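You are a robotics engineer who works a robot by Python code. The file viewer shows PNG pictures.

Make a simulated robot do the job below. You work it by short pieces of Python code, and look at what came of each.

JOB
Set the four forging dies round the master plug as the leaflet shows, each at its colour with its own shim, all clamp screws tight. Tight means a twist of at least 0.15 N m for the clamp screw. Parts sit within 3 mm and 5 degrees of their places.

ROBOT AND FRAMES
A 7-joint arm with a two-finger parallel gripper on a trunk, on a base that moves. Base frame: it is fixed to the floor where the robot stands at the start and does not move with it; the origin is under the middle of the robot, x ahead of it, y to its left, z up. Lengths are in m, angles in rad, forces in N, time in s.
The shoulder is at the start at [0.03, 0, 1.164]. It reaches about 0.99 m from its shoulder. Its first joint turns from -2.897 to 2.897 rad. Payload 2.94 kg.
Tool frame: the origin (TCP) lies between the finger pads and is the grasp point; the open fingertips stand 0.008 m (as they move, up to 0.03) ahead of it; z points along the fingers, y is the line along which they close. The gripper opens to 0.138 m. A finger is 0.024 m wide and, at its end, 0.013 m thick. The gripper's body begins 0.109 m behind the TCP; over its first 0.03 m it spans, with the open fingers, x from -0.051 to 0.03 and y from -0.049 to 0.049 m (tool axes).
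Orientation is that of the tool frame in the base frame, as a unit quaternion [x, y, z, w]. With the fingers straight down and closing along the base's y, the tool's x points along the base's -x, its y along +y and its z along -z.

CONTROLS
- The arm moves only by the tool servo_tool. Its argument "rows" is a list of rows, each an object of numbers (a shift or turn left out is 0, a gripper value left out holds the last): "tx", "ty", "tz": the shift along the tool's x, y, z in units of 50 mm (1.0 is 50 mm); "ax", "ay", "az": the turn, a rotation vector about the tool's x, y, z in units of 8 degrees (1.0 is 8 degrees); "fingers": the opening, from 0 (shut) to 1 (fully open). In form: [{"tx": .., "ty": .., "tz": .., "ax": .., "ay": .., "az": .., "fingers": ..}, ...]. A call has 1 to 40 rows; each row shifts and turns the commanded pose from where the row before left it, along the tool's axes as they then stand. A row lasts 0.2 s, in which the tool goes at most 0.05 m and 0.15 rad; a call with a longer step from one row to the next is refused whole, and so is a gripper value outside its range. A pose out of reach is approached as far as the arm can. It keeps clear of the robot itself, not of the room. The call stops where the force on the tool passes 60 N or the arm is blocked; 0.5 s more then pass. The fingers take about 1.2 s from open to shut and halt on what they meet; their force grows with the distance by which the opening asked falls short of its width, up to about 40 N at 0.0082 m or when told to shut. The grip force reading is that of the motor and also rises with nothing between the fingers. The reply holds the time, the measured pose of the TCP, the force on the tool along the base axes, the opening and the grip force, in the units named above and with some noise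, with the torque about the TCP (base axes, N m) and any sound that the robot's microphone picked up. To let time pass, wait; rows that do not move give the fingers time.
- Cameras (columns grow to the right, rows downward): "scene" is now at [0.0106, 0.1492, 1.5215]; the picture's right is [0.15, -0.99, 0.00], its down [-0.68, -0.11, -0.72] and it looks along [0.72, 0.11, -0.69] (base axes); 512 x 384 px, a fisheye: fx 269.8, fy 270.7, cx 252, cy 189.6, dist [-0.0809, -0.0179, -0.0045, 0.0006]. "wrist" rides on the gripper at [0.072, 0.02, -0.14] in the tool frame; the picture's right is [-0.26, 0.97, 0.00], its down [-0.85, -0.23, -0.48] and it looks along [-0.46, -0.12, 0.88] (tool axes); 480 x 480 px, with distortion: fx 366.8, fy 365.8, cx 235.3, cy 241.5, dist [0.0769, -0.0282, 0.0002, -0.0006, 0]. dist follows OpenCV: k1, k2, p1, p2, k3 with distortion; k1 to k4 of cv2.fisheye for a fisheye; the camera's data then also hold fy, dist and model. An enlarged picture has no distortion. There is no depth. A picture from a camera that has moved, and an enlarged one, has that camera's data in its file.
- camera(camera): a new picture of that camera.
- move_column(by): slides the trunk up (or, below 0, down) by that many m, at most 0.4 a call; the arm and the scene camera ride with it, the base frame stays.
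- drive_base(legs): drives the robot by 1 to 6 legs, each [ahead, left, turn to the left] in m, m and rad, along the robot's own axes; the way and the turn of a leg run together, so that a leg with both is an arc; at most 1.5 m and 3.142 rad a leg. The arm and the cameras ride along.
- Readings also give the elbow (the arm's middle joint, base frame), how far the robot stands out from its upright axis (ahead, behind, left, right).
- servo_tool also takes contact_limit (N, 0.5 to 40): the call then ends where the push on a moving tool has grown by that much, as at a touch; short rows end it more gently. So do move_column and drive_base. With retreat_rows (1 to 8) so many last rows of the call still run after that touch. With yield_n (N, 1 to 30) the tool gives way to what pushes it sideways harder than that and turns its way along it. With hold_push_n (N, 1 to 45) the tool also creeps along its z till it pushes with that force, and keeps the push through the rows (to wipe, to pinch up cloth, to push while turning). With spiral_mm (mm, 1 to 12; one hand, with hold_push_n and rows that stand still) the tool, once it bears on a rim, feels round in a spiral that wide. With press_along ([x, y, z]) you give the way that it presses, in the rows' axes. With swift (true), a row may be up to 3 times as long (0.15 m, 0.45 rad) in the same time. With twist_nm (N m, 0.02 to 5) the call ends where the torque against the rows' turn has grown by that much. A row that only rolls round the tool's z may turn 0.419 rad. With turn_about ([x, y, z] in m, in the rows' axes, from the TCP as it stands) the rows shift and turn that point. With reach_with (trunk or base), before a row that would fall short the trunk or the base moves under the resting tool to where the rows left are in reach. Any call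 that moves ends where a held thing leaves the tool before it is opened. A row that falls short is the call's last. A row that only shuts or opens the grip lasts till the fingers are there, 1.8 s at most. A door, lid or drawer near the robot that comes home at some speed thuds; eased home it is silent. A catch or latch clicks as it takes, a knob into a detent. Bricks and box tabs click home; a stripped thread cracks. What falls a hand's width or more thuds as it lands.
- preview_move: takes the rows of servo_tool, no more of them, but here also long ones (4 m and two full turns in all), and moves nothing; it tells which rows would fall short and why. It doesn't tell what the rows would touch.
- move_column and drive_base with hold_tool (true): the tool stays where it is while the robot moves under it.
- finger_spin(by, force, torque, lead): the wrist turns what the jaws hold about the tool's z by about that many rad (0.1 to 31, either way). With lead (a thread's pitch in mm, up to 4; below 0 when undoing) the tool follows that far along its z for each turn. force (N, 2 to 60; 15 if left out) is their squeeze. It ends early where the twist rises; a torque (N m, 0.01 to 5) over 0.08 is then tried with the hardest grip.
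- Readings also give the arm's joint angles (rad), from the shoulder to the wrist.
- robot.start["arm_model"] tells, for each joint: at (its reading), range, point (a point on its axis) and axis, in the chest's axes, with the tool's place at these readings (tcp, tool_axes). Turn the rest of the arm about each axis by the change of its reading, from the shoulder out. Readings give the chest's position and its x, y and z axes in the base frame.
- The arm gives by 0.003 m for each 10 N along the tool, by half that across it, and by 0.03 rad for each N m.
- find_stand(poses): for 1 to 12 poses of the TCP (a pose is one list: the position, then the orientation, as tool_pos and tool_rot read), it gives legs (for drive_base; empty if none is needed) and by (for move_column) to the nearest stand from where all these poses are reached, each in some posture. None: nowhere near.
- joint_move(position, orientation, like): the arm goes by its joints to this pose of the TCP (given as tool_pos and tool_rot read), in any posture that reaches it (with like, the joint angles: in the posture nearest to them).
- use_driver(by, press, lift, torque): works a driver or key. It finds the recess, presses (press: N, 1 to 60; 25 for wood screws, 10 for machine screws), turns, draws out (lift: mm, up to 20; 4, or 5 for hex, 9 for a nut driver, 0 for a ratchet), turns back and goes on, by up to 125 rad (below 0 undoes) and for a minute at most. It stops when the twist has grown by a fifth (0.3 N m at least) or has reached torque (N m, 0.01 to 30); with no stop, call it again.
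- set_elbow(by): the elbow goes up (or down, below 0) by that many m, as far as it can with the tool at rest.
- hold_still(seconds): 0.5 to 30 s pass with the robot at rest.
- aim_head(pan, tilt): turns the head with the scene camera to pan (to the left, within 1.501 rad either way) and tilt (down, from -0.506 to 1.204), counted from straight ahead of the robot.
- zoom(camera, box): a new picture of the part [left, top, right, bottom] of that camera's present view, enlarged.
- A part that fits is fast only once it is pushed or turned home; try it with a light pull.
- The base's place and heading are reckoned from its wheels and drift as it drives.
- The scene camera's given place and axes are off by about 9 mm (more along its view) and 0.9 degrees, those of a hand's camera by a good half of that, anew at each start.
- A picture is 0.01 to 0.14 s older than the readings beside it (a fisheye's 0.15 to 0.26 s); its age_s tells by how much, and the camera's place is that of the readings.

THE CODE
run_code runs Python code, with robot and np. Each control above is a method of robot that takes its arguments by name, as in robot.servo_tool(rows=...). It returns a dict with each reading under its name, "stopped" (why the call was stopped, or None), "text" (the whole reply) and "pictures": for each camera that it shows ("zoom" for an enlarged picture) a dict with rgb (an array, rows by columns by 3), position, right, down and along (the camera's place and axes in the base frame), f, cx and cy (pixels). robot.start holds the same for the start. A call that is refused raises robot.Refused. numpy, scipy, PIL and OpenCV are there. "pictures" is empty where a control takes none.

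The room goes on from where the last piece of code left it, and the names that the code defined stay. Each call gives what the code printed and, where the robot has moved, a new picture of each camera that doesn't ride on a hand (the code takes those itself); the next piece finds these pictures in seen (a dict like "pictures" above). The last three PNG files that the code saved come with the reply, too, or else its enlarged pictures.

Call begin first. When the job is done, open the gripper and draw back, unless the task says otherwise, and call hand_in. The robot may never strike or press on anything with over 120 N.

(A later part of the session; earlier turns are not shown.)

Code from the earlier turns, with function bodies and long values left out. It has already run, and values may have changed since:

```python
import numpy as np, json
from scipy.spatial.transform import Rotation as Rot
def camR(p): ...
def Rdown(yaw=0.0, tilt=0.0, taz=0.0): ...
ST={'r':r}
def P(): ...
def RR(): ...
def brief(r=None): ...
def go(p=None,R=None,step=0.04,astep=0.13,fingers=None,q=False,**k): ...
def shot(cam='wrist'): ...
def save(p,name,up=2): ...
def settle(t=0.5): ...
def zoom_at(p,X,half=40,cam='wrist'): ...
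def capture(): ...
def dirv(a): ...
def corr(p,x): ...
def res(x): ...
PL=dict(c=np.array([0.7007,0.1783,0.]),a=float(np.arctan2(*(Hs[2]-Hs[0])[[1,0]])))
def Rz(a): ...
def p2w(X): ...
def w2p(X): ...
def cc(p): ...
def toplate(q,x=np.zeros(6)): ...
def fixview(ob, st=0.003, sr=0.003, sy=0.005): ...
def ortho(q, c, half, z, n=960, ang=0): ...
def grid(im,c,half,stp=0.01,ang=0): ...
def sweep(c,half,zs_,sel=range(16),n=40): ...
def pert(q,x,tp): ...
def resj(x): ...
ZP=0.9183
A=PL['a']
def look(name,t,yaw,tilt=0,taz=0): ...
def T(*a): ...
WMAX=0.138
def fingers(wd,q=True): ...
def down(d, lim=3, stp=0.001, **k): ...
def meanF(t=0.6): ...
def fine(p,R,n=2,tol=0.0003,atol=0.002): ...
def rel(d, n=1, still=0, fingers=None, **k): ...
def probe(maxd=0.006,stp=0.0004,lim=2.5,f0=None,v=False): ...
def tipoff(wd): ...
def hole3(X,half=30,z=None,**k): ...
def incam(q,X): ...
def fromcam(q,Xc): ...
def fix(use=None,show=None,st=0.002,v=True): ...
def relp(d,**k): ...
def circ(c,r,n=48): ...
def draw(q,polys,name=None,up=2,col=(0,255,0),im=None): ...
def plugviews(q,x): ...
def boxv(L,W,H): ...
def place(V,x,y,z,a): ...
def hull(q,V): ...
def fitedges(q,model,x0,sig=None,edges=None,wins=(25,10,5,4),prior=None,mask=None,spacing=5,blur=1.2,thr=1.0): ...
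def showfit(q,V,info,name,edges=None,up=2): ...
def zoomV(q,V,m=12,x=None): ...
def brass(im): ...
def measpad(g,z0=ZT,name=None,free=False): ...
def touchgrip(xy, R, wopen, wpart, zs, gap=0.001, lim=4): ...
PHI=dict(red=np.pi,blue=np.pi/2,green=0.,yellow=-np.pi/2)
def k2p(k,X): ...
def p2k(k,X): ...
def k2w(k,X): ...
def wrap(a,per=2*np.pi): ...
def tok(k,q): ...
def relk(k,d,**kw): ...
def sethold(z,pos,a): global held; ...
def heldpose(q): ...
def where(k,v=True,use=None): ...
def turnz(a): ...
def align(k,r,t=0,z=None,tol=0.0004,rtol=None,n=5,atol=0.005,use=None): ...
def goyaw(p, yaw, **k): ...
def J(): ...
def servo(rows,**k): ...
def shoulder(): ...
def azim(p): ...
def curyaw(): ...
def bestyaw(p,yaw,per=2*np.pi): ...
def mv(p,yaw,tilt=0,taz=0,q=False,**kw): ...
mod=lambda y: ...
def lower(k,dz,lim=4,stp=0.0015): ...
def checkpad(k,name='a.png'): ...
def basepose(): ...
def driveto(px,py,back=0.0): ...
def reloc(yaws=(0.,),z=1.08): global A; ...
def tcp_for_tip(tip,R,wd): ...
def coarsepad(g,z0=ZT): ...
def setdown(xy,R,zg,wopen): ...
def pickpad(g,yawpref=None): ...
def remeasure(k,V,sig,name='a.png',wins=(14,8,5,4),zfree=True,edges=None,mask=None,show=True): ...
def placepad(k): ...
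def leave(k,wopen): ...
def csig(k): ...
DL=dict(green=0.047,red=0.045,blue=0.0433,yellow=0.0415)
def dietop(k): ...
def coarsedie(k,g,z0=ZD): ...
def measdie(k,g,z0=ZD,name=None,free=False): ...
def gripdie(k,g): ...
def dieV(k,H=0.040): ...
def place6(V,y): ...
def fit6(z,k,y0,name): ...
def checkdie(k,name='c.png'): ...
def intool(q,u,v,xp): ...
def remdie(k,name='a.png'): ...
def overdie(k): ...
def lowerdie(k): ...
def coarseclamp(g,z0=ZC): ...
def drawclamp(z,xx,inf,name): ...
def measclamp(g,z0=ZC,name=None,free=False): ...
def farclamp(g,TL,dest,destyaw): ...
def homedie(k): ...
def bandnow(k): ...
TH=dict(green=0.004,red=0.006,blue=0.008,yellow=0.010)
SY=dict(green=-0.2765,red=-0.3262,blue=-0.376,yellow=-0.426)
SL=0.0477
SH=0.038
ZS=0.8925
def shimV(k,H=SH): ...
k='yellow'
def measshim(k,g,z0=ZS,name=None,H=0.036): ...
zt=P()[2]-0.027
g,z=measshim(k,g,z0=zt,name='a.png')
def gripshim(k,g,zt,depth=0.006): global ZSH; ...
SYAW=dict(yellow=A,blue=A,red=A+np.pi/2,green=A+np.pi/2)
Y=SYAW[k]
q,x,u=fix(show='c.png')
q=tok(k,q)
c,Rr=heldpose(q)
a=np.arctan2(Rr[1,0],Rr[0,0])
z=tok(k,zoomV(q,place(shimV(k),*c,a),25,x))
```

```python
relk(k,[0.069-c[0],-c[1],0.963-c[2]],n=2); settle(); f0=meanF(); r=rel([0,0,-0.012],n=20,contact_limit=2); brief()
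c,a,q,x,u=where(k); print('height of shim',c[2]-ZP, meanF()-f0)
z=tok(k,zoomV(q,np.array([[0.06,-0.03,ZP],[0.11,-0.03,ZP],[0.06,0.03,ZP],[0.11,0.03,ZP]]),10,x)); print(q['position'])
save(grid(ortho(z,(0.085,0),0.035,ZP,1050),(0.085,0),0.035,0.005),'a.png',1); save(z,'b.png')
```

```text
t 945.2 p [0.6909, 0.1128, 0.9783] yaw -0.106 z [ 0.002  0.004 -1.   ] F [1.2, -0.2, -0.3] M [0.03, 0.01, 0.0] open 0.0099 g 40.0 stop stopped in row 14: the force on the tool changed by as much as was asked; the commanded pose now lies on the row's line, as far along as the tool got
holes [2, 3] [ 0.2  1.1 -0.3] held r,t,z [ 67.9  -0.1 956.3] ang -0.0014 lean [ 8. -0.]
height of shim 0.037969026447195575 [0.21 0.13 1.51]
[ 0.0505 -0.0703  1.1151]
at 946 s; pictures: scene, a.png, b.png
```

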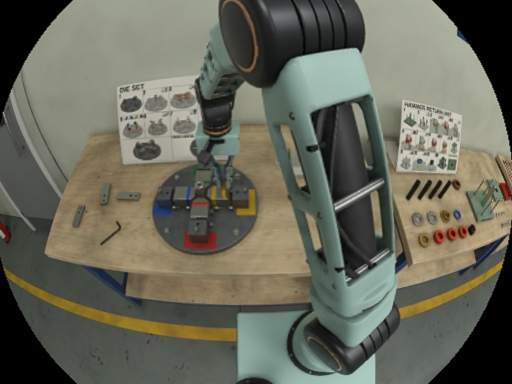

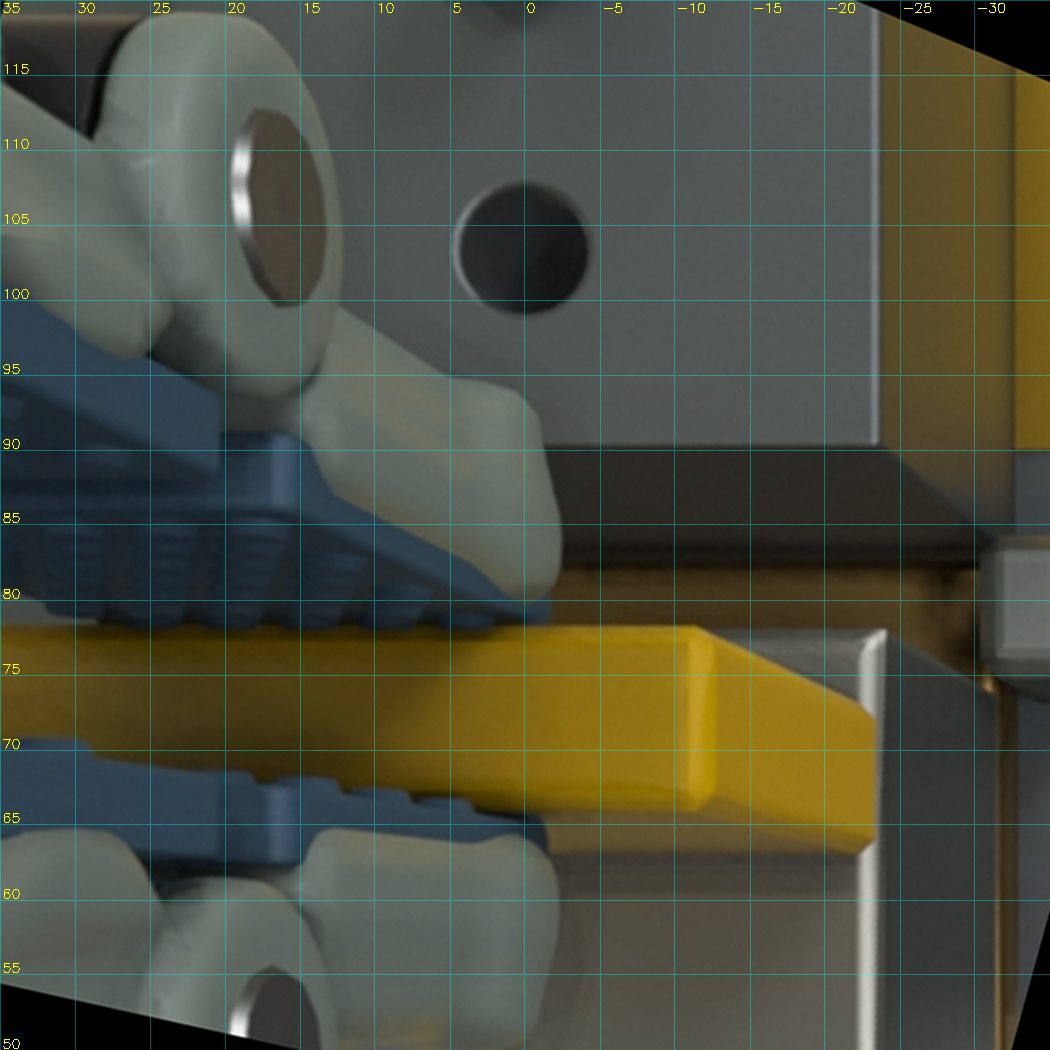

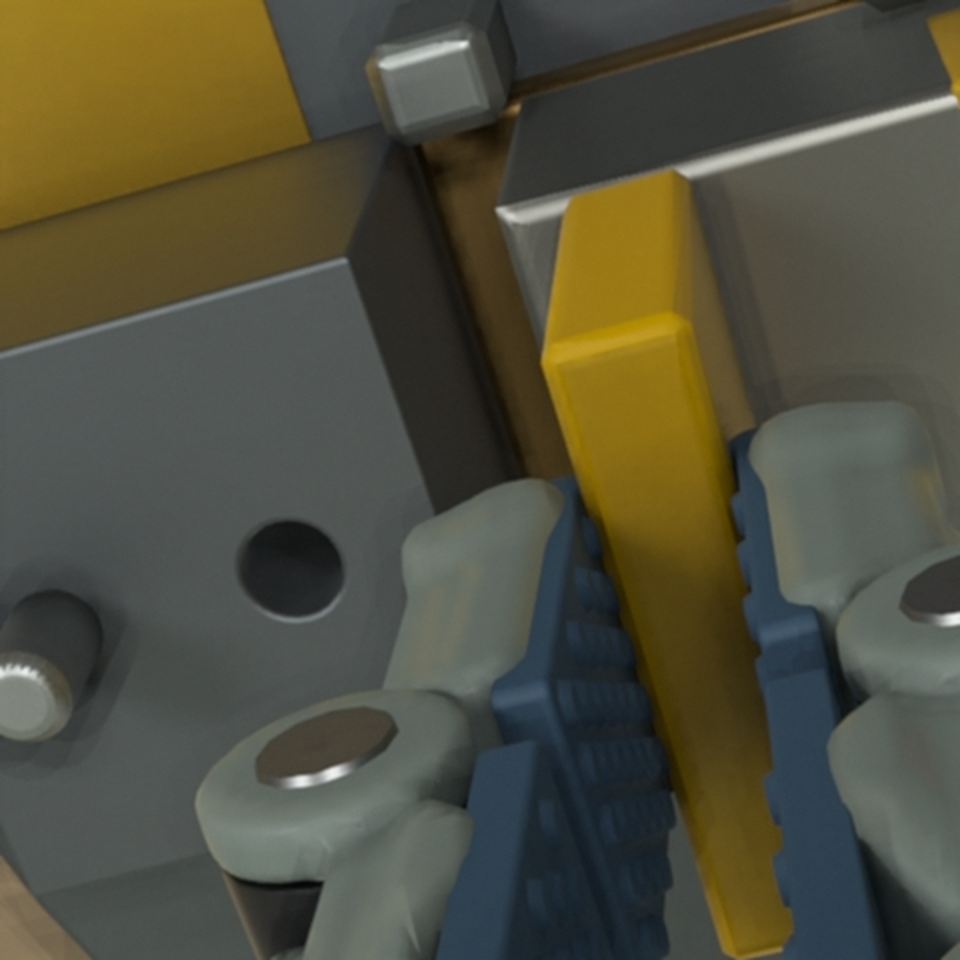

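```python
def edgeset(k,s):
    return np.array([[0.136,-0.021*s,ZP],[0.136,-0.004*s,ZP],[0.097,-0.0239*s,ZP],[0.134,-0.0239*s,ZP],[0.0324,-0.021*s,ZP],[0.0324,0.005*s,ZP],[0.0424,-0.021*s,ZP],[0.0424,0.005*s,ZP]])
EE=[(0,1),(2,3),(4,5),(6,7)]
def edgezoom(k,q,x,s):
    return tok(k,zoomV(q,np.array([[0.030,-0.026*s,ZP],[0.138,-0.026*s,ZP],[0.030,0.005*s,ZP],[0.138,0.0,ZP]]),6,x))
def learn(k,q,x,name=None):
    global EV
    s=1 if q['position'][1]<0 else -1; V=edgeset(k,s); z=edgezoom(k,q,x,s)
    def mod(y):
        W=V.copy(); W[0:2,0]+=y[0]; W[2:4,1]+=y[1]; W[4:6,0]+=y[2]; W[6:8,0]+=y[3]; W[4:8,0]+=y[4]*W[4:8,1]; return W
    yy,inf=fitedges(z,mod,np.zeros(5),edges=EE,wins=(7,4,3),prior=[0.002]*4+[0.01],spacing=2); print('learned',(yy*1000).round(2),inf['n'],inf['inl'])
    EV=(mod(yy),s)
    if name: showfit(z,mod(yy),inf,name,edges=EE)
def where2(k,name=None,v=True):
    settle(); V,s=EV; p=shot(); q=tok(k,toplate(cc(p))); z=edgezoom(k,q,np.zeros(6),s); o=np.array([0.085,0,0])
    mod=lambda y: (V-o)@Rz(y[2]).T+o+[y[0],y[1],0]
    yy,inf=fitedges(z,mod,np.zeros(3),edges=EE,wins=(14,7,4,3),prior=[0.003,0.003,0.004],spacing=2)
    def cor(q):
        q=dict(q); R=Rz(-yy[2])@camR(q); q['position']=Rz(-yy[2])@(q['position']-o-[yy[0],yy[1],0])+o; q['right'],q['down'],q['along']=R.T; return q
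    q=cor(q); c,R=heldpose(q); a=wrap(np.arctan2(R[1,0],R[0,0]),np.pi); b=c-R[:,2]*SH
    if v: print('edges',(yy*1000).round(1),inf['n'],inf['inl'],'top',(c*1000).round(1),'bottom',(b*1000).round(1),'ang %.4f'%a)
    if name: showfit(z,mod(yy),inf,name,edges=EE)
    return b,a,c,cor(z),inf['inl']
learn(k,q,x,'a.png')
# take the shim as upright here, with its foot where the picture shows it
sethold(q,[0.06805,0.0001,ZP+SH],0.0)
b,a,c,z,inl=where2(k)
rel([0,0,0.003]); relk(k,[0.0838-b[0],-b[1],0],n=4); b,a,c,z,inl=where2(k,'b.png')
```

```text
learned [-0.37  0.17 -0.46 -0.47 -0.56] 208 1.0
edges [ 1.2 -0.1 -0.7] 208 1.0 top [ 68.1   0.1 956.6] bottom [ 68.1   0.1 918.6] ang -0.0009
edges [ 1.   0.7 -0.3] 208 1.0 top [ 83.7   0.5 958.8] bottom [ 83.7   0.5 920.8] ang 0.0006
at 949 s; pictures: scene, a.png, b.png
```

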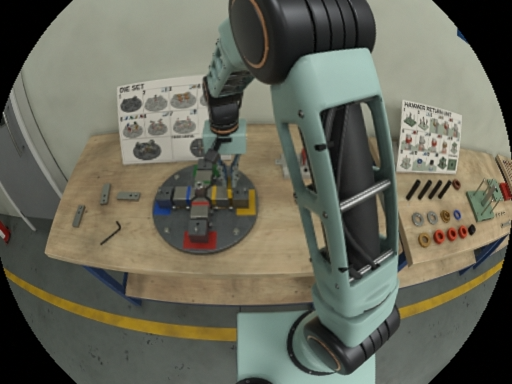

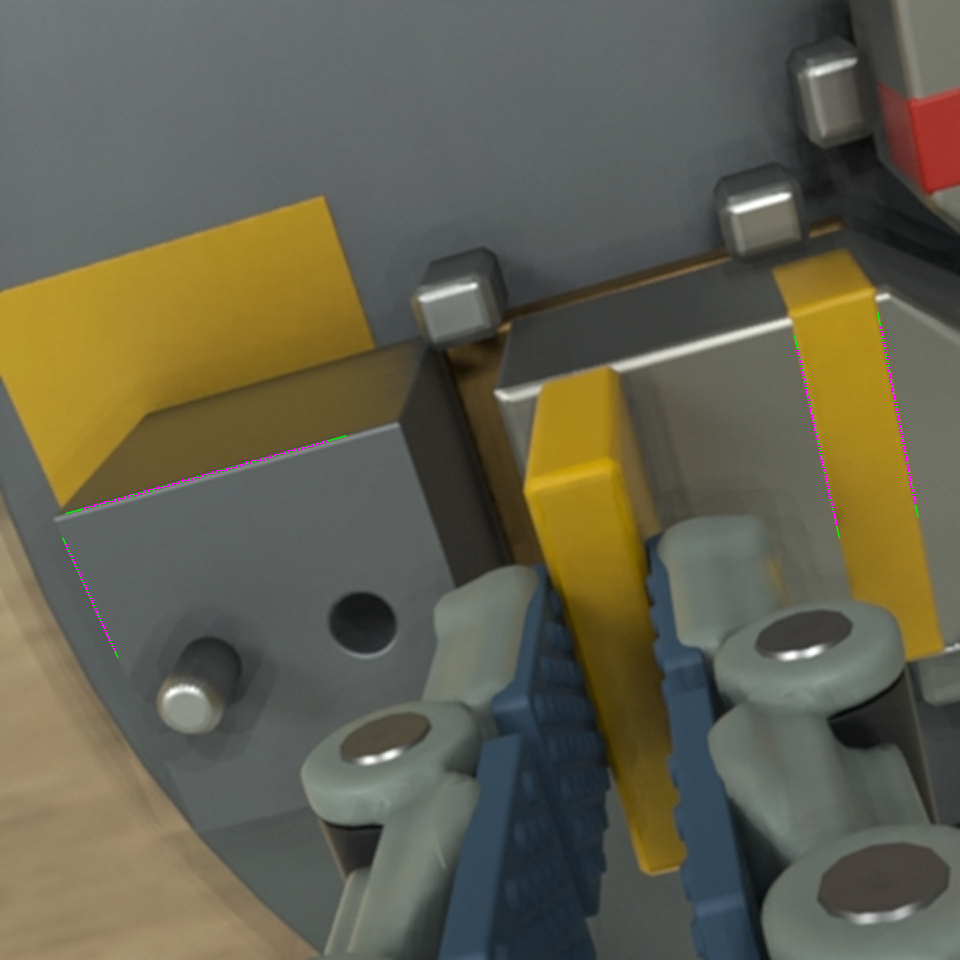

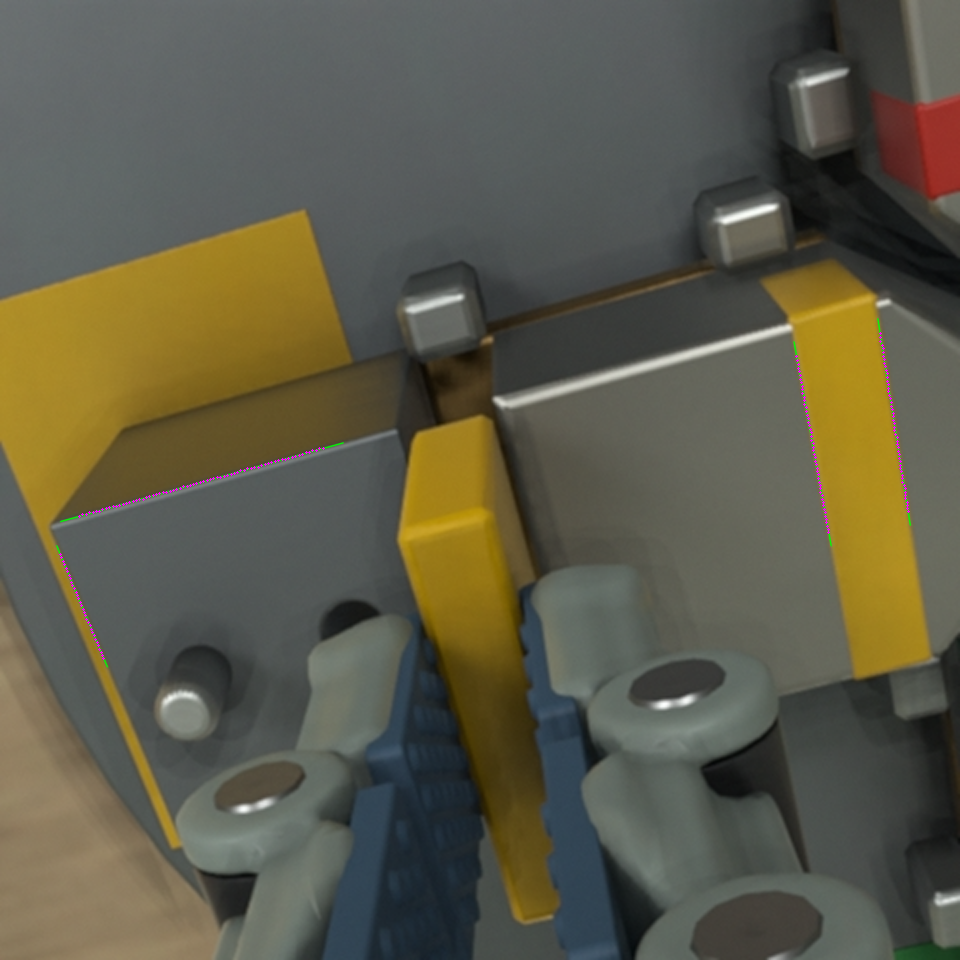

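```python
def sinkshim(k,rt):
    b,a,c,z,inl=where2(k); f0=meanF()
    hit=lower(k,b[2]-0.910,lim=3,stp=0.001); b,a,c,z,inl=where2(k)
    if hit and b[2]>0.912: print('on the rim',meanF()-f0); return False
    hit=lower(k,b[2]-0.894,lim=4,stp=0.0015); b,a,c,z,inl=where2(k); print(meanF()-f0)
    if hit and b[2]>0.897: print('stuck'); return False
    for i in range(4):
        if abs(b[1])<0.0003: break
        relk(k,[0,-0.8*b[1],0]); b,a,c,z,inl=where2(k)
    hit=lower(k,b[2]-0.883,lim=4,stp=0.0008); b,a,c,z,inl=where2(k,'a.png'); print(meanF()-f0); brief()
    return b[2]<0.889
print(sinkshim(k,0.084))
```

```text
edges [ 1.   0.7 -0.5] 208 1.0 top [ 83.7   0.5 958.8] bottom [ 83.6   0.5 920.8] ang 0.0008
edges [ 1.3  1.  -0.7] 208 1.0 top [ 83.8   0.2 947.9] bottom [ 83.8   0.2 909.9] ang 0.0002
edges [ 1.3  1.4 -2.8] 207 1.0 top [ 83.8  -0.3 932.7] bottom [ 83.8  -0.3 894.7] ang 0.0026
[ 0.27 -0.03  0.07]
  touch; F [-0.8, -0.2, 0.5] M [0.04, 0.05, -0.01]
edges [ 1.  -0.  -3.2] 208 0.85 top [ 83.4   0.3 923.1] bottom [ 83.3   0.4 885.1] ang 0.0016
[0.19 0.19 1.68]
t 961.7 p [0.6889, 0.0976, 0.946] yaw -0.106 z [ 0.002  0.004 -1.   ] F [-0.2, -0.4, -0.2] M [0.02, -0.01, -0.01] open 0.0099 g 39.7 stop None
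True
at 962 s; pictures: scene, a.png
```

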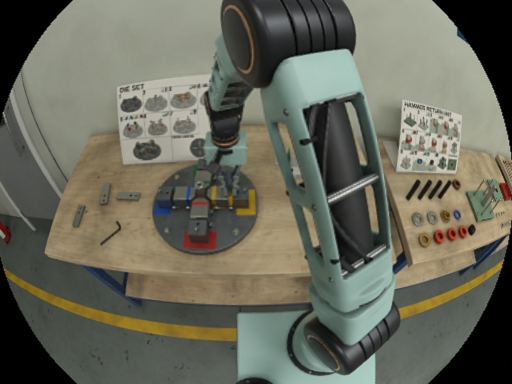

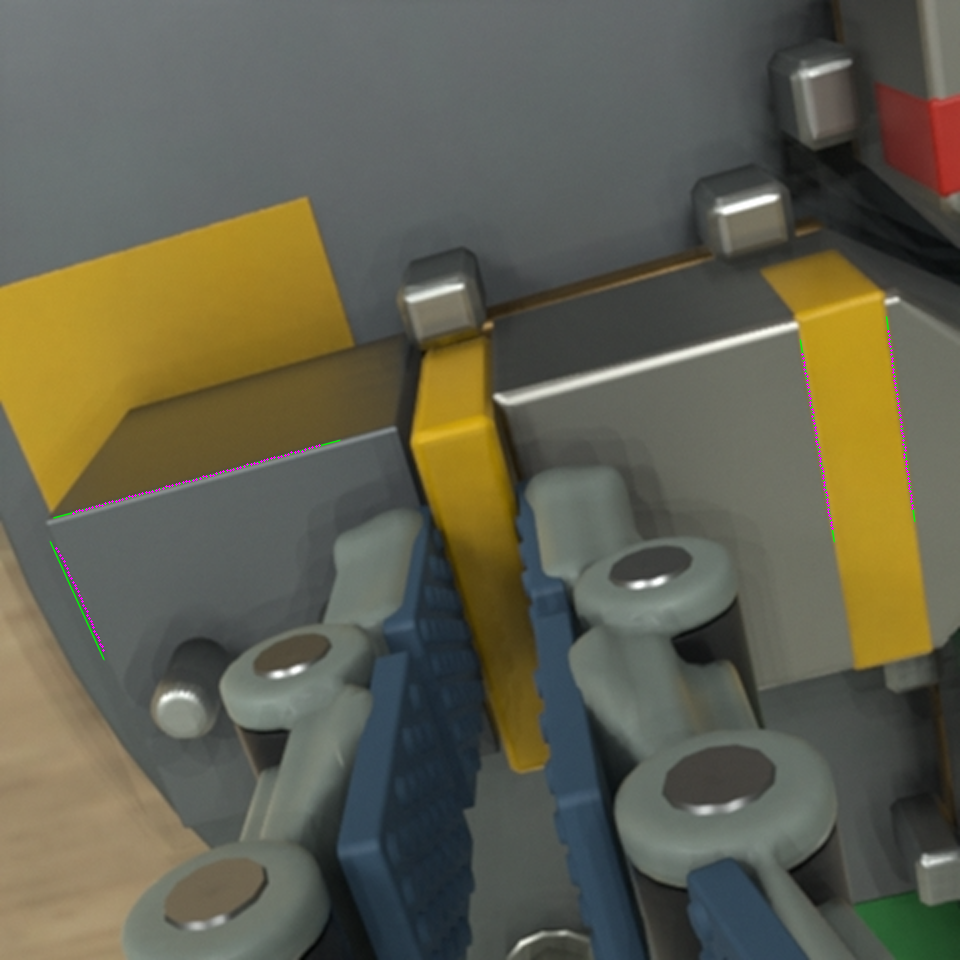

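```python
def finishshim(k):
    Y=curyaw(); rel([0,0,0.001]); r=fingers(TH[k]+0.005); r2=settle(); print([l for l in (r['text']+r2['text']).split('\n') if 'sound' in l or 'hear' in l])
    r=go(P()+[0,0,0.02],RR(),step=0.005,contact_limit=5,q=True); assert not r['stopped']
    go(k2w(k,[0.085,0,1.0]),Rdown(Y),q=True); fingers(0.08); settle()
    q,x,u=fix(); q=tok(k,q); z=tok(k,zoomV(q,np.array([[0.06,-0.03,0.875],[0.11,-0.03,0.875],[0.06,0.03,ZP],[0.11,0.03,ZP]]),10,x))
    save(grid(ortho(z,(0.085,0),0.035,ZP,840),(0.085,0),0.035,0.005),'b.png',1); save(z,'c.png'); print(q['position'])
finishshim(k)
```

```text
[]
fix [3] [ 0.3  1.4 -0.2  0.3 -0.1  0.4] res 0.0
[ 0.066  -0.0689  1.1368]
at 967 s; pictures: scene, b.png, c.png
```

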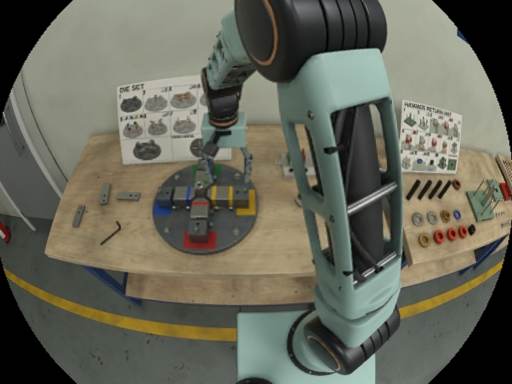

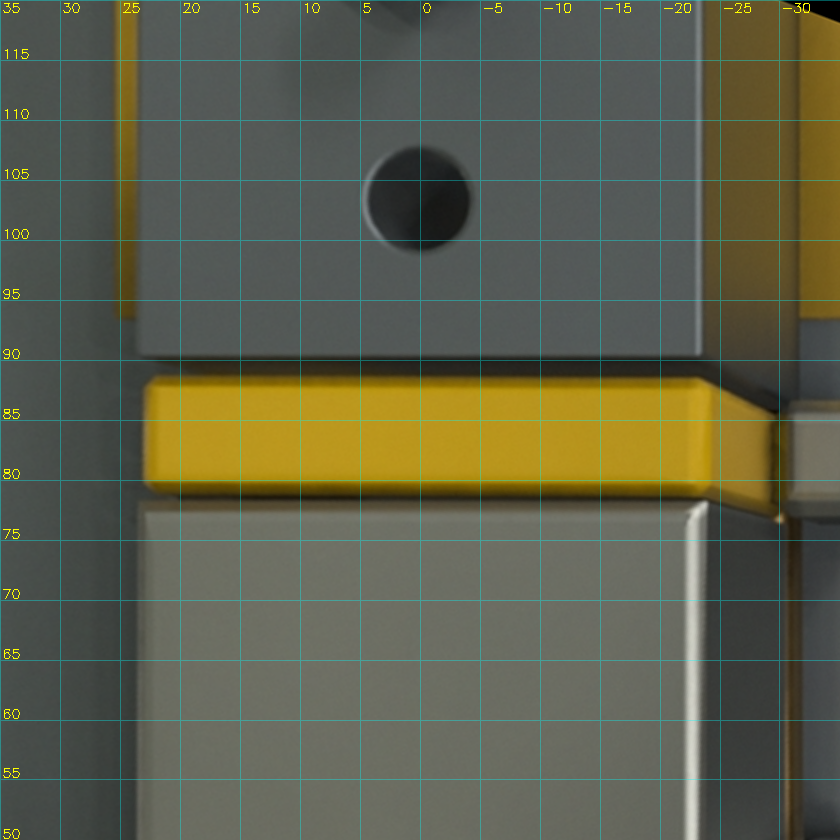

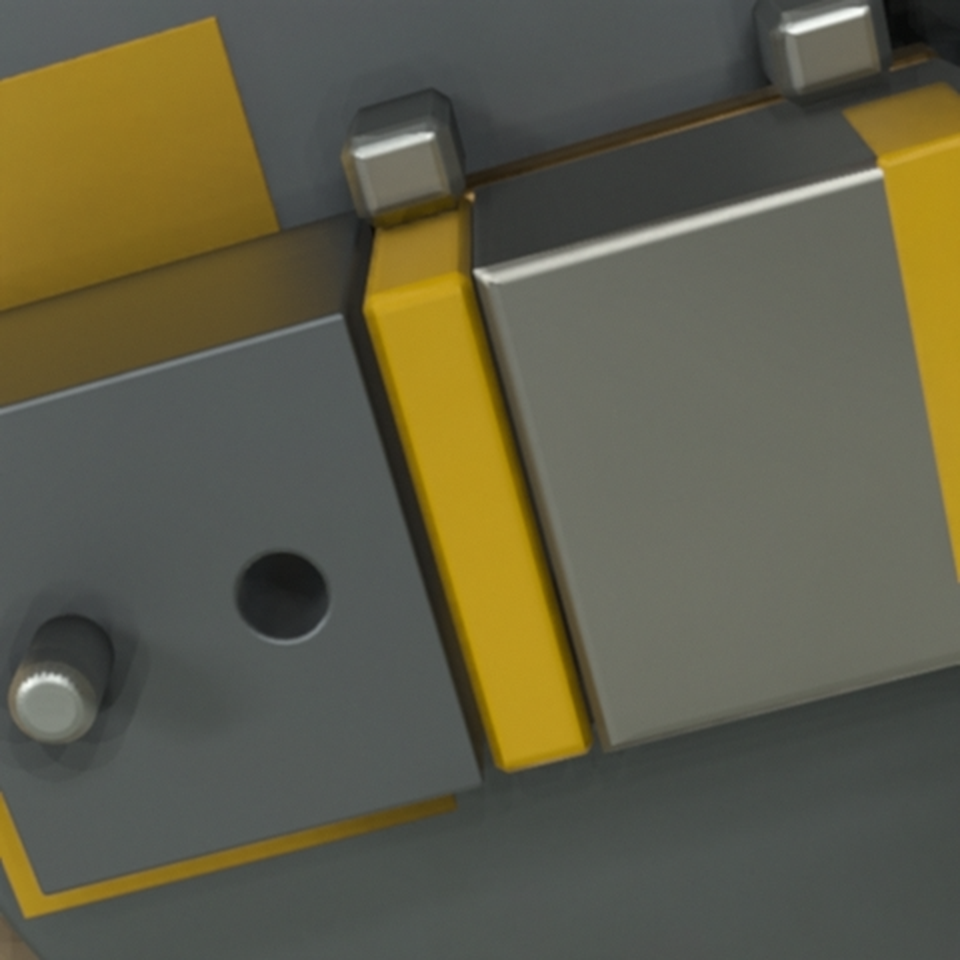

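```python
SYAW={kk:A+PHI[kk]+np.pi/2 for kk in PHI}
def fetchshim(k):
    c=p2w([0.1835,SY[k],0]); g=np.array([c[0],c[1],A+np.pi/2])
    mv([P()[0],P()[1],1.04],curyaw(),q=True); mv([c[0],c[1],1.03],A,fingers=(TH[k]+0.016)/WMAX,q=True); mv([c[0],c[1],0.932],A,step=0.02,q=True); settle()
    g,z=measshim(k,g,z0=0.893,name='c.png')
    assert np.linalg.norm(g[:2]-c[:2])<0.006
    gripshim(k,g,0.893)
    Y=SYAW[k]; mv(k2w(k,[0.072,0,1.04]),Y); mv(k2w(k,[0.072,0,0.99]),Y,step=0.02); c,a,q,x,u=where(k)
    rt=0.0375+DL[k]-0.0045-TH[k]/2
    if abs(a)>0.004: turnz(-a)
    relk(k,[rt-c[0],-c[1],0.963-c[2]],n=2); settle(); r=rel([0,0,-0.012],n=20,contact_limit=2); brief(); assert r['stopped']
    c,a,q,x,u=where(k); print('height of shim',c[2]-ZP)
    z=tok(k,zoomV(q,np.array([[0.066,-0.028,ZP],[0.108,-0.028,ZP],[0.066,0.012,ZP],[0.108,0.012,ZP]]),6,x))
    save(grid(ortho(z,(0.086,-0.008),0.022,ZP,1100),(0.086,-0.008),0.022,0.002),'a.png',1)
    learn(k,q,x,'b.png'); return c,a,q,x
k='blue'; c,a,q,x=fetchshim(k)
```

```text
shim [ 0.8441 -0.2084  1.4721  0.893 ] 111 0.99
t 975.7 p [0.8455, -0.2076, 0.9143] yaw -0.100 z [-0.004  0.004 -1.   ] F [0.3, -0.8, -0.1] M [0.03, 0.0, 0.03] open 0.0238 g 0.1 stop None
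t 978.3 p [0.8452, -0.2076, 0.914] yaw -0.100 z [-0.002  0.006 -1.   ] F [0.3, 0.2, -0.8] M [-0.03, 0.01, -0.02] open 0.0086 g 39.7 stop None
shim [ 0.8468 -0.2083  1.4764  0.893 ] 103 0.84
tool-shim [-0.0016  0.0005  0.021 ]
t 980.8 p [0.8473, -0.2082, 0.9339] yaw -0.100 z [-0.004  0.004 -1.   ] F [-0.1, -0.3, -1.3] M [-0.01, -0.02, -0.02] open 0.0081 g 40.3 stop None
[-0.17  0.45 -1.4 ]
t 988.5 p [0.7065, 0.2539, 1.0429] yaw 3.040 z [-0.003  0.01  -1.   ] F [-0.7, 0.9, -1.2] M [0.01, -0.02, 0.02] open 0.0081 g 39.7 stop None
   J [-0.34, 0.642, 0.518, 1.464, -0.326, 1.121, -2.236] elbow [0.4691, 0.0225, 1.4341]
t 989.5 p [0.706, 0.2559, 0.9902] yaw 3.040 z [ 0.004 -0.004 -1.   ] F [-0.3, 0.0, -1.2] M [-0.01, 0.04, -0.02] open 0.0081 g 39.8 stop None
   J [-0.365, 0.709, 0.489, 1.511, -0.375, 1.014, -2.196] elbow [0.4872, 0.0322, 1.4178]
holes [0, 1] [ 2.3 -0.4  0.6] held r,t,z [ 73.9   1.  967. ] ang 0.0055 lean [1. 0.]
t 995.7 p [0.7073, 0.2534, 0.9772] yaw 3.029 z [ 0.004 -0.002 -1.   ] F [-0.5, 0.6, 0.3] M [-0.02, 0.04, -0.02] open 0.0081 g 39.9 stop stopped in row 18: the force on the tool changed by as much as was asked; the commanded pose now lies on the row's line, as far along as the tool got
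holes [0, 1] [0.7 0.1 0.5] held r,t,z [ 72.1  -0.4 955.1] ang -0.0028 lean [3. 2.]
height of shim 0.036789784123590685
learned [-0.57  0.38  0.37  0.41  2.84] 210 1.0
at 996 s; pictures: scene, c.png, a.png, b.png
```

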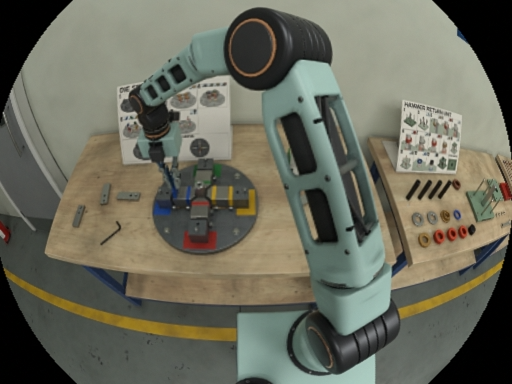

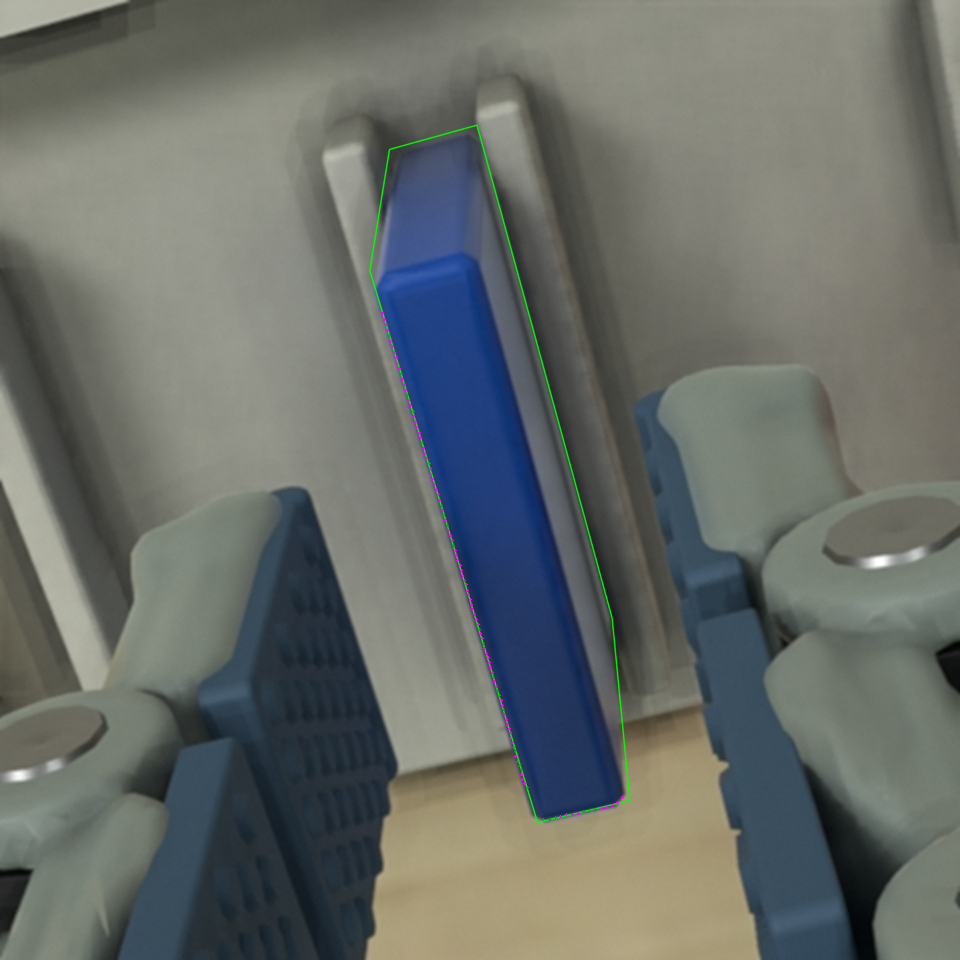

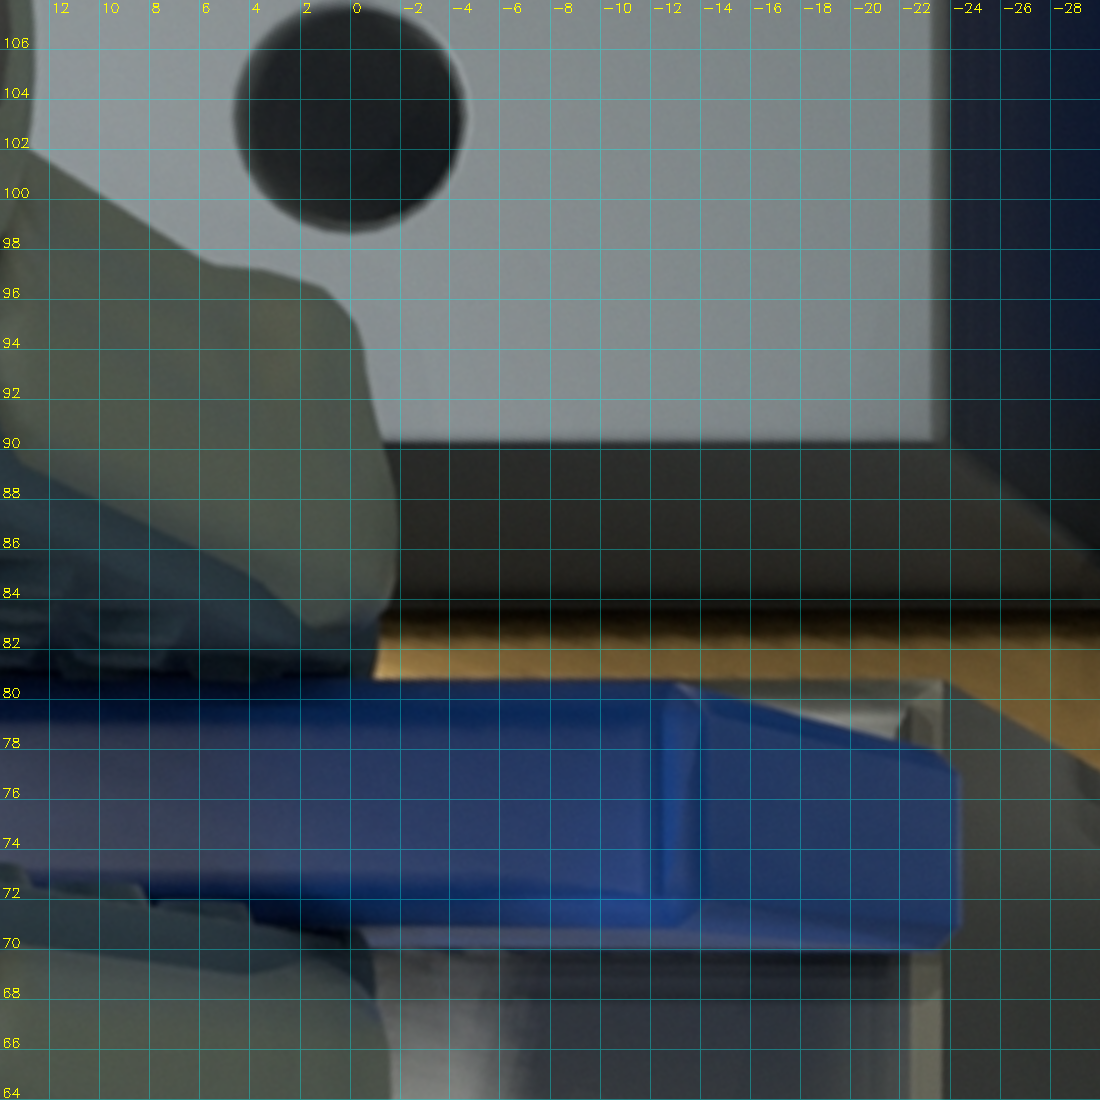

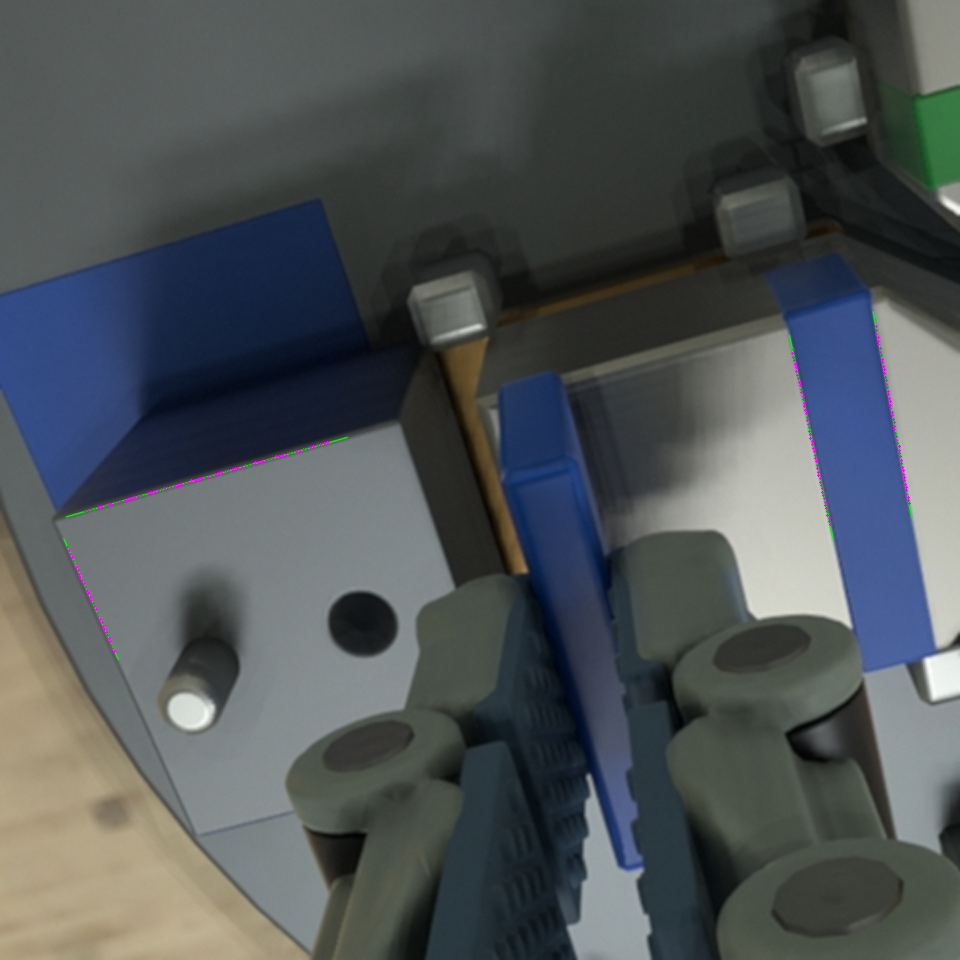

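```python
sethold(q,[0.0717,-0.0003,ZP+SH],0.0)
def shimfit(k,name='a.png'):
    b,a,c,zz,inl=where2(k)
    # a picture of the shim's near end, with the same correction as zz
    z0=cc(zoom_at(cc(shot()),k2w(k,c+[0,-0.008*EV[1],-0.012]),55)); z=dict(zz); 
    for kk in ('rgb','f','cx','cy'): z[kk]=z0[kk]
    s=EV[1]; w=TH[k]/2; L=SL/2
    V=np.array([[w,-(L-0.001)*s,-0.003],[w,-(L-0.001)*s,-SH+0.002], [w,-(L-.002)*s,-0.001],[w,-0.013*s,-0.001], [-w,-(L-0.002)*s,-SH+0.001],[-w,-0.004*s,-SH+0.001], [-w+0.001,-L*s,-SH+0.001],[w-0.001,-L*s,-SH+0.001]])
    E=[(0,1),(2,3),(4,5),(6,7)]
    mod=lambda y: V@(Rz(a)@Rot.from_rotvec([0,y[2],0]).as_matrix()).T+[y[0],y[1],c[2]]
    R=heldpose(z)[1]
    yy,inf=fitedges(z,mod,[c[0],c[1],np.arcsin(R[0,2])],sig=csig(k),edges=E,wins=(30,14,7,4),prior=[0.01,0.01,0.1],spacing=1.5); 
    print('shim top r,t',(yy[:2]*1000).round(2),'lean %.4f'%yy[2],'foot r %.2f'%((yy[0]-SH*np.sin(yy[2]))*1000),inf['n'],inf['inl']); showfit(z,mod(yy),inf,name,edges=E)
    return yy,z,c,a
rel([0,0,0.004]); yy,z,c,a=shimfit(k)
```

```text
edges [-0.5 -0.2 -1.2] 210 1.0 top [ 71.7  -0.3 959.3] bottom [ 71.8  -0.3 921.3] ang -0.0000
shim top r,t [71.77 -0.79] lean -0.0559 foot r 73.89 233 1.0
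at 997 s; pictures: scene, a.png
```

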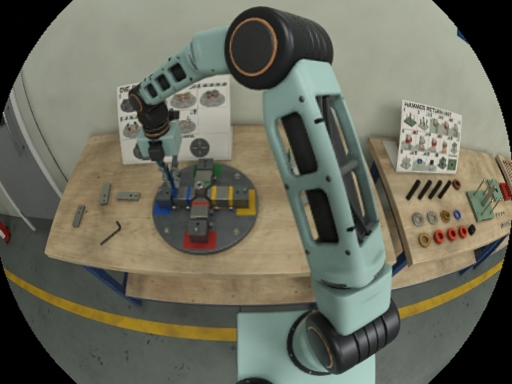

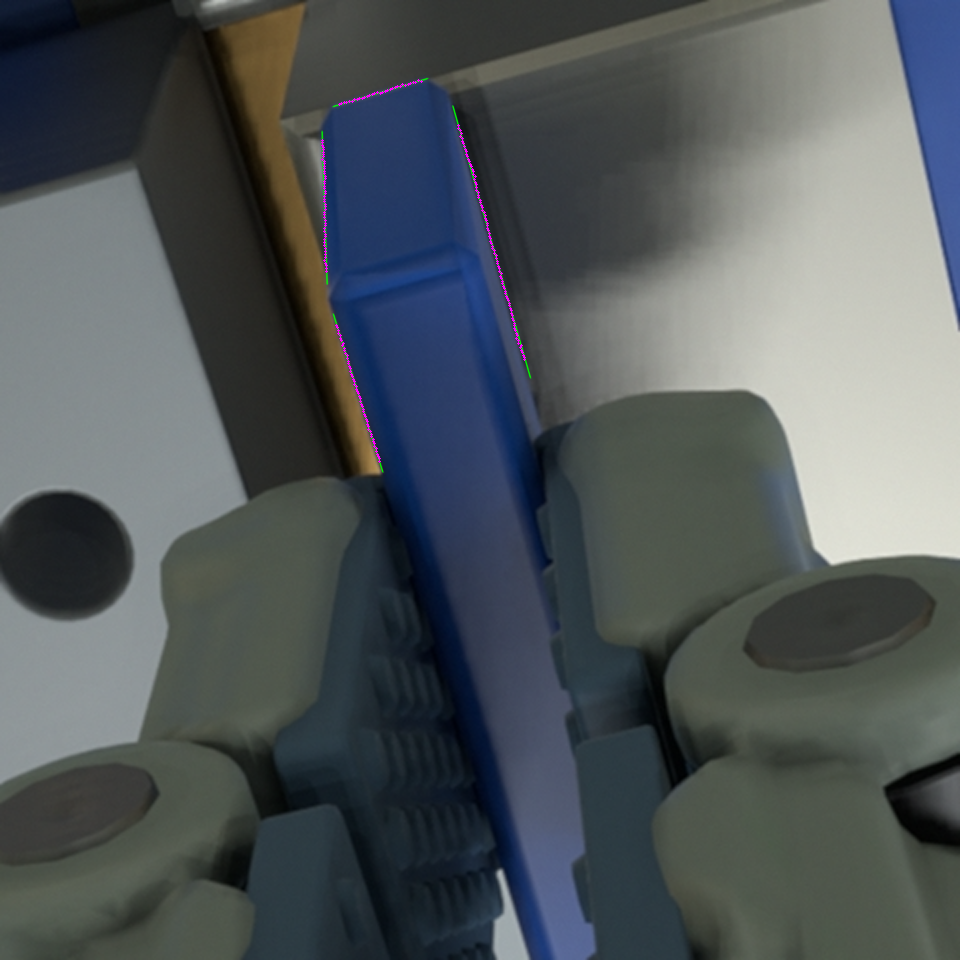

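```python
def takefit(yy,z,c,a):
    global held
    held=dict(c=incam(z,[yy[0],yy[1],c[2]]),R=camR(z).T@Rz(a)@Rot.from_rotvec([0,yy[2],0]).as_matrix())
def turnk(k,rv):
    v=RR().T@Rz(PL['a']+PHI[k])@np.array(rv,float); n=max(1,int(np.ceil(np.linalg.norm(v)/0.02))); v=v/n/np.radians(8)
    return servo([dict(ax=float(v[0]),ay=float(v[1]),az=float(v[2]))]*n)
def overgap(k,rt,n=6):
    for i in range(n):
        b,a,c,z,inl=where2(k)
        if abs(a)>0.006: turnz(-a*0.8); continue
        d=np.array([rt-b[0],-b[1],0.9215-b[2]])
        if abs(d[0])<0.0003 and abs(d[1])<0.0008: return True
        if abs(d[2])<0.0015: d[2]=0
        if np.linalg.norm(d)<0.002: d*=0.7
        relk(k,d,n=max(1,int(np.linalg.norm(d)/0.003)))
    return False
takefit(yy,z,c,a); rel([0,0,0.002]); turnk(k,[0,-yy[2],0]); yy,z,c,a=shimfit(k); takefit(yy,z,c,a)
print(overgap(k,0.0853)); yy,z,c,a=shimfit(k,'b.png')
```

```text
edges [-0.5  0.9 -1.9] 209 1.0 top [ 71.4  -0.8 960.8] bottom [ 71.3  -0.7 922.8] ang -0.0004
shim top r,t [71.33 -0.68] lean -0.0021 foot r 71.41 232 1.0
edges [-0.5  0.9 -1.4] 209 1.0 top [ 71.3  -0.6 960.8] bottom [ 71.4  -0.6 922.8] ang -0.0009
edges [0.3 0.5 0.9] 210 0.99 top [ 84.1  -0.1 962.2] bottom [ 84.1  -0.1 924.2] ang -0.0021
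edges [ 1.7  0.1 -0.2] 211 1.0 top [ 85.8  -0.  958.9] bottom [ 85.9  -0.  920.9] ang -0.0013
edges [1.7 0.1 0. ] 211 1.0 top [ 85.8  -0.1 958.4] bottom [ 85.9  -0.1 920.4] ang -0.0015
edges [ 0.5 -0.2  2.2] 211 1.0 top [ 85.3   0.4 958.2] bottom [ 85.4   0.4 920.2] ang -0.0031
True
edges [ 0.6 -0.1  1.8] 211 1.0 top [ 85.3   0.5 958.2] bottom [ 85.4   0.5 920.2] ang -0.0026
shim top r,t [85.35  0.38] lean -0.0008 foot r 85.38 233 0.99
at 1005 s; pictures: scene, a.png, b.png
```

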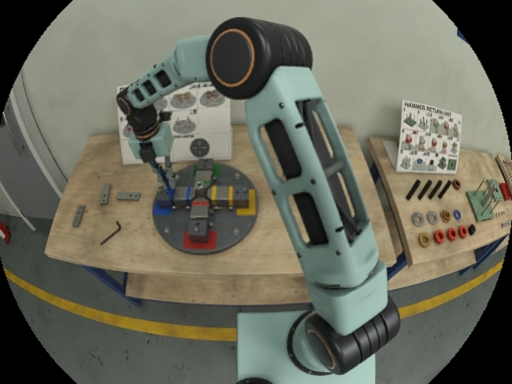

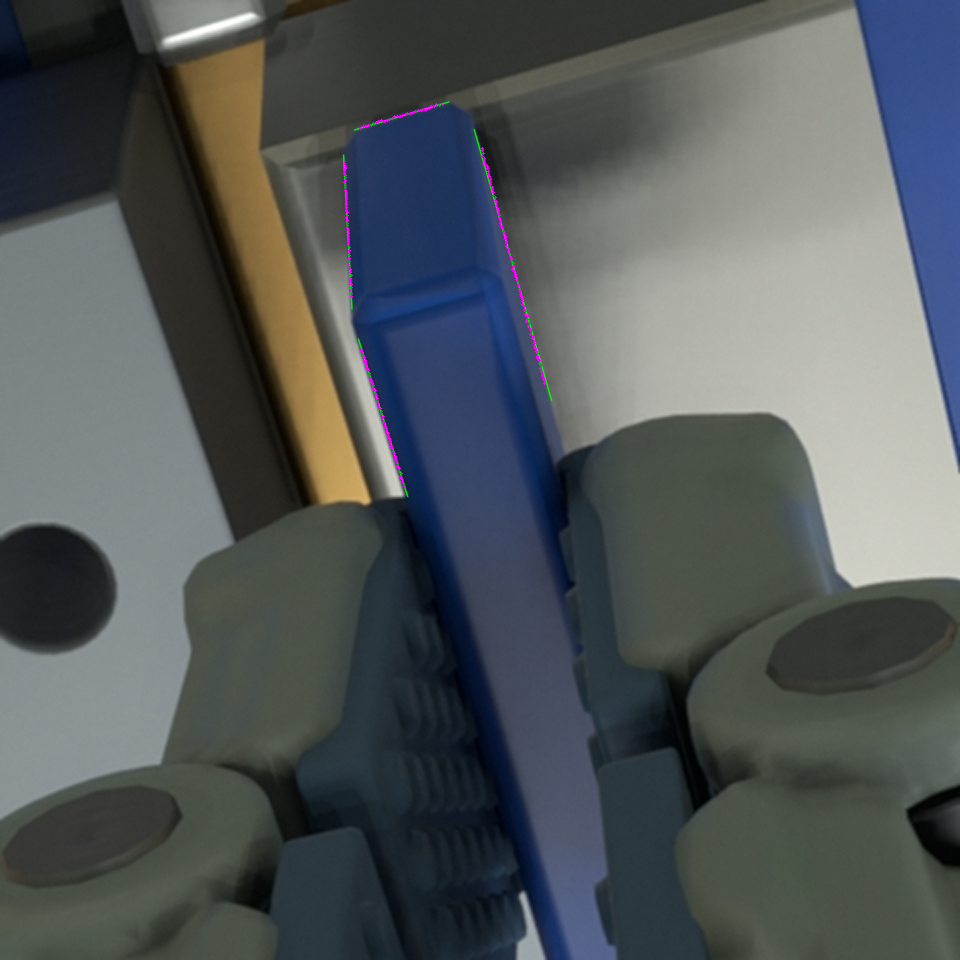

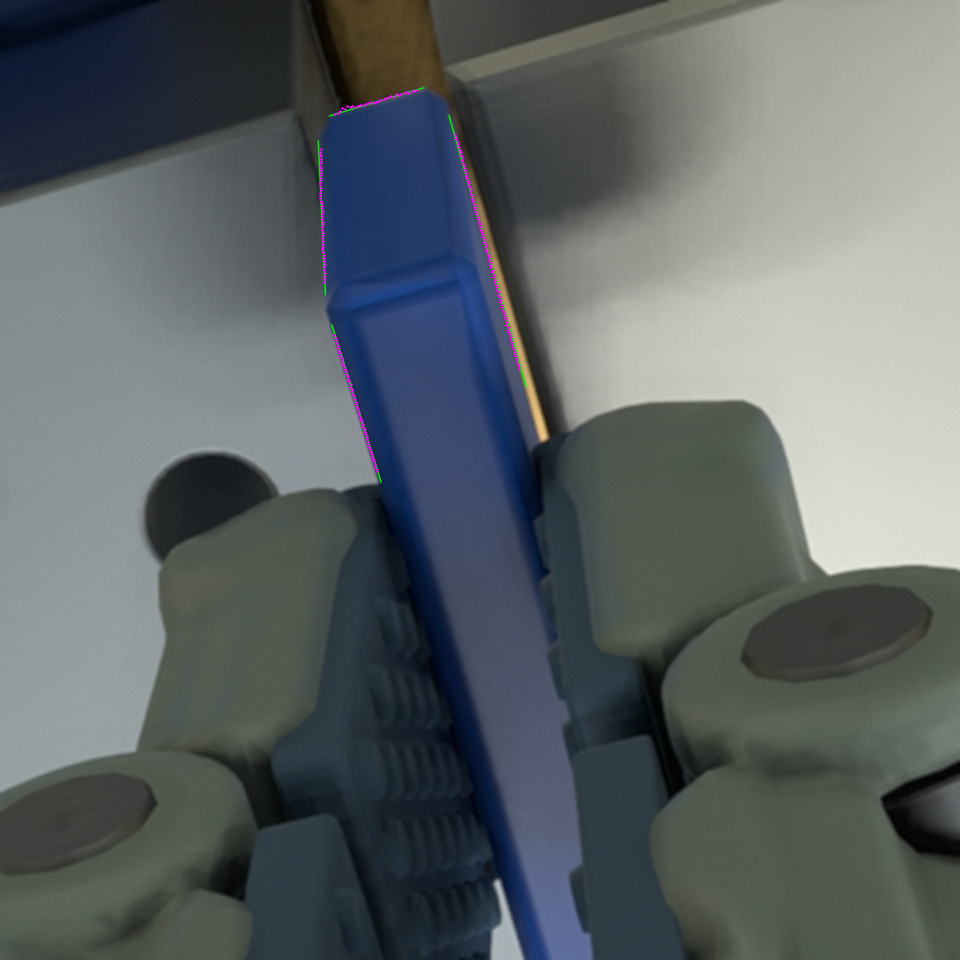

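```python
if sinkshim(k,0.0853): finishshim(k)
```

```text
edges [ 0.5 -0.1  1.8] 211 1.0 top [ 85.3   0.5 958.2] bottom [ 85.4   0.4 920.2] ang -0.0026
edges [-0.2 -0.1  0.6] 211 1.0 top [ 85.5   0.7 948.2] bottom [ 85.6   0.7 910.2] ang -0.0023
edges [-0.3  0.4  5.5] 210 1.0 top [ 85.9   0.9 932.1] bottom [ 86.    0.8 894.1] ang -0.0061
[ 0.52 -0.9   0.7 ]
edges [1.4 0.4 1.7] 210 1.0 top [ 85.9   0.1 931. ] bottom [ 85.9   0.2 893. ] ang -0.0006
  touch; F [-0.6, 0.8, -0.1] M [0.01, 0.0, 0.01]
edges [1.6 0.4 2.3] 209 0.99 top [ 85.1  -0.2 924.6] bottom [ 85.3  -0.2 886.6] ang -0.0025
[ 0.49 -0.38  1.76]
t 1017.6 p [0.709, 0.2685, 0.9455] yaw 3.032 z [-0.007 -0.06  -0.998] F [-0.2, 0.8, 0.8] M [0.0, -0.02, 0.0] open 0.0081 g 40.0 stop None
[]
fix [1] [-0.1  0.9  0.2  0.2  0.  -0.3] res 0.0
[ 0.0683 -0.0709  1.1385]
at 1023 s; pictures: scene, a.png, b.png, c.png
```

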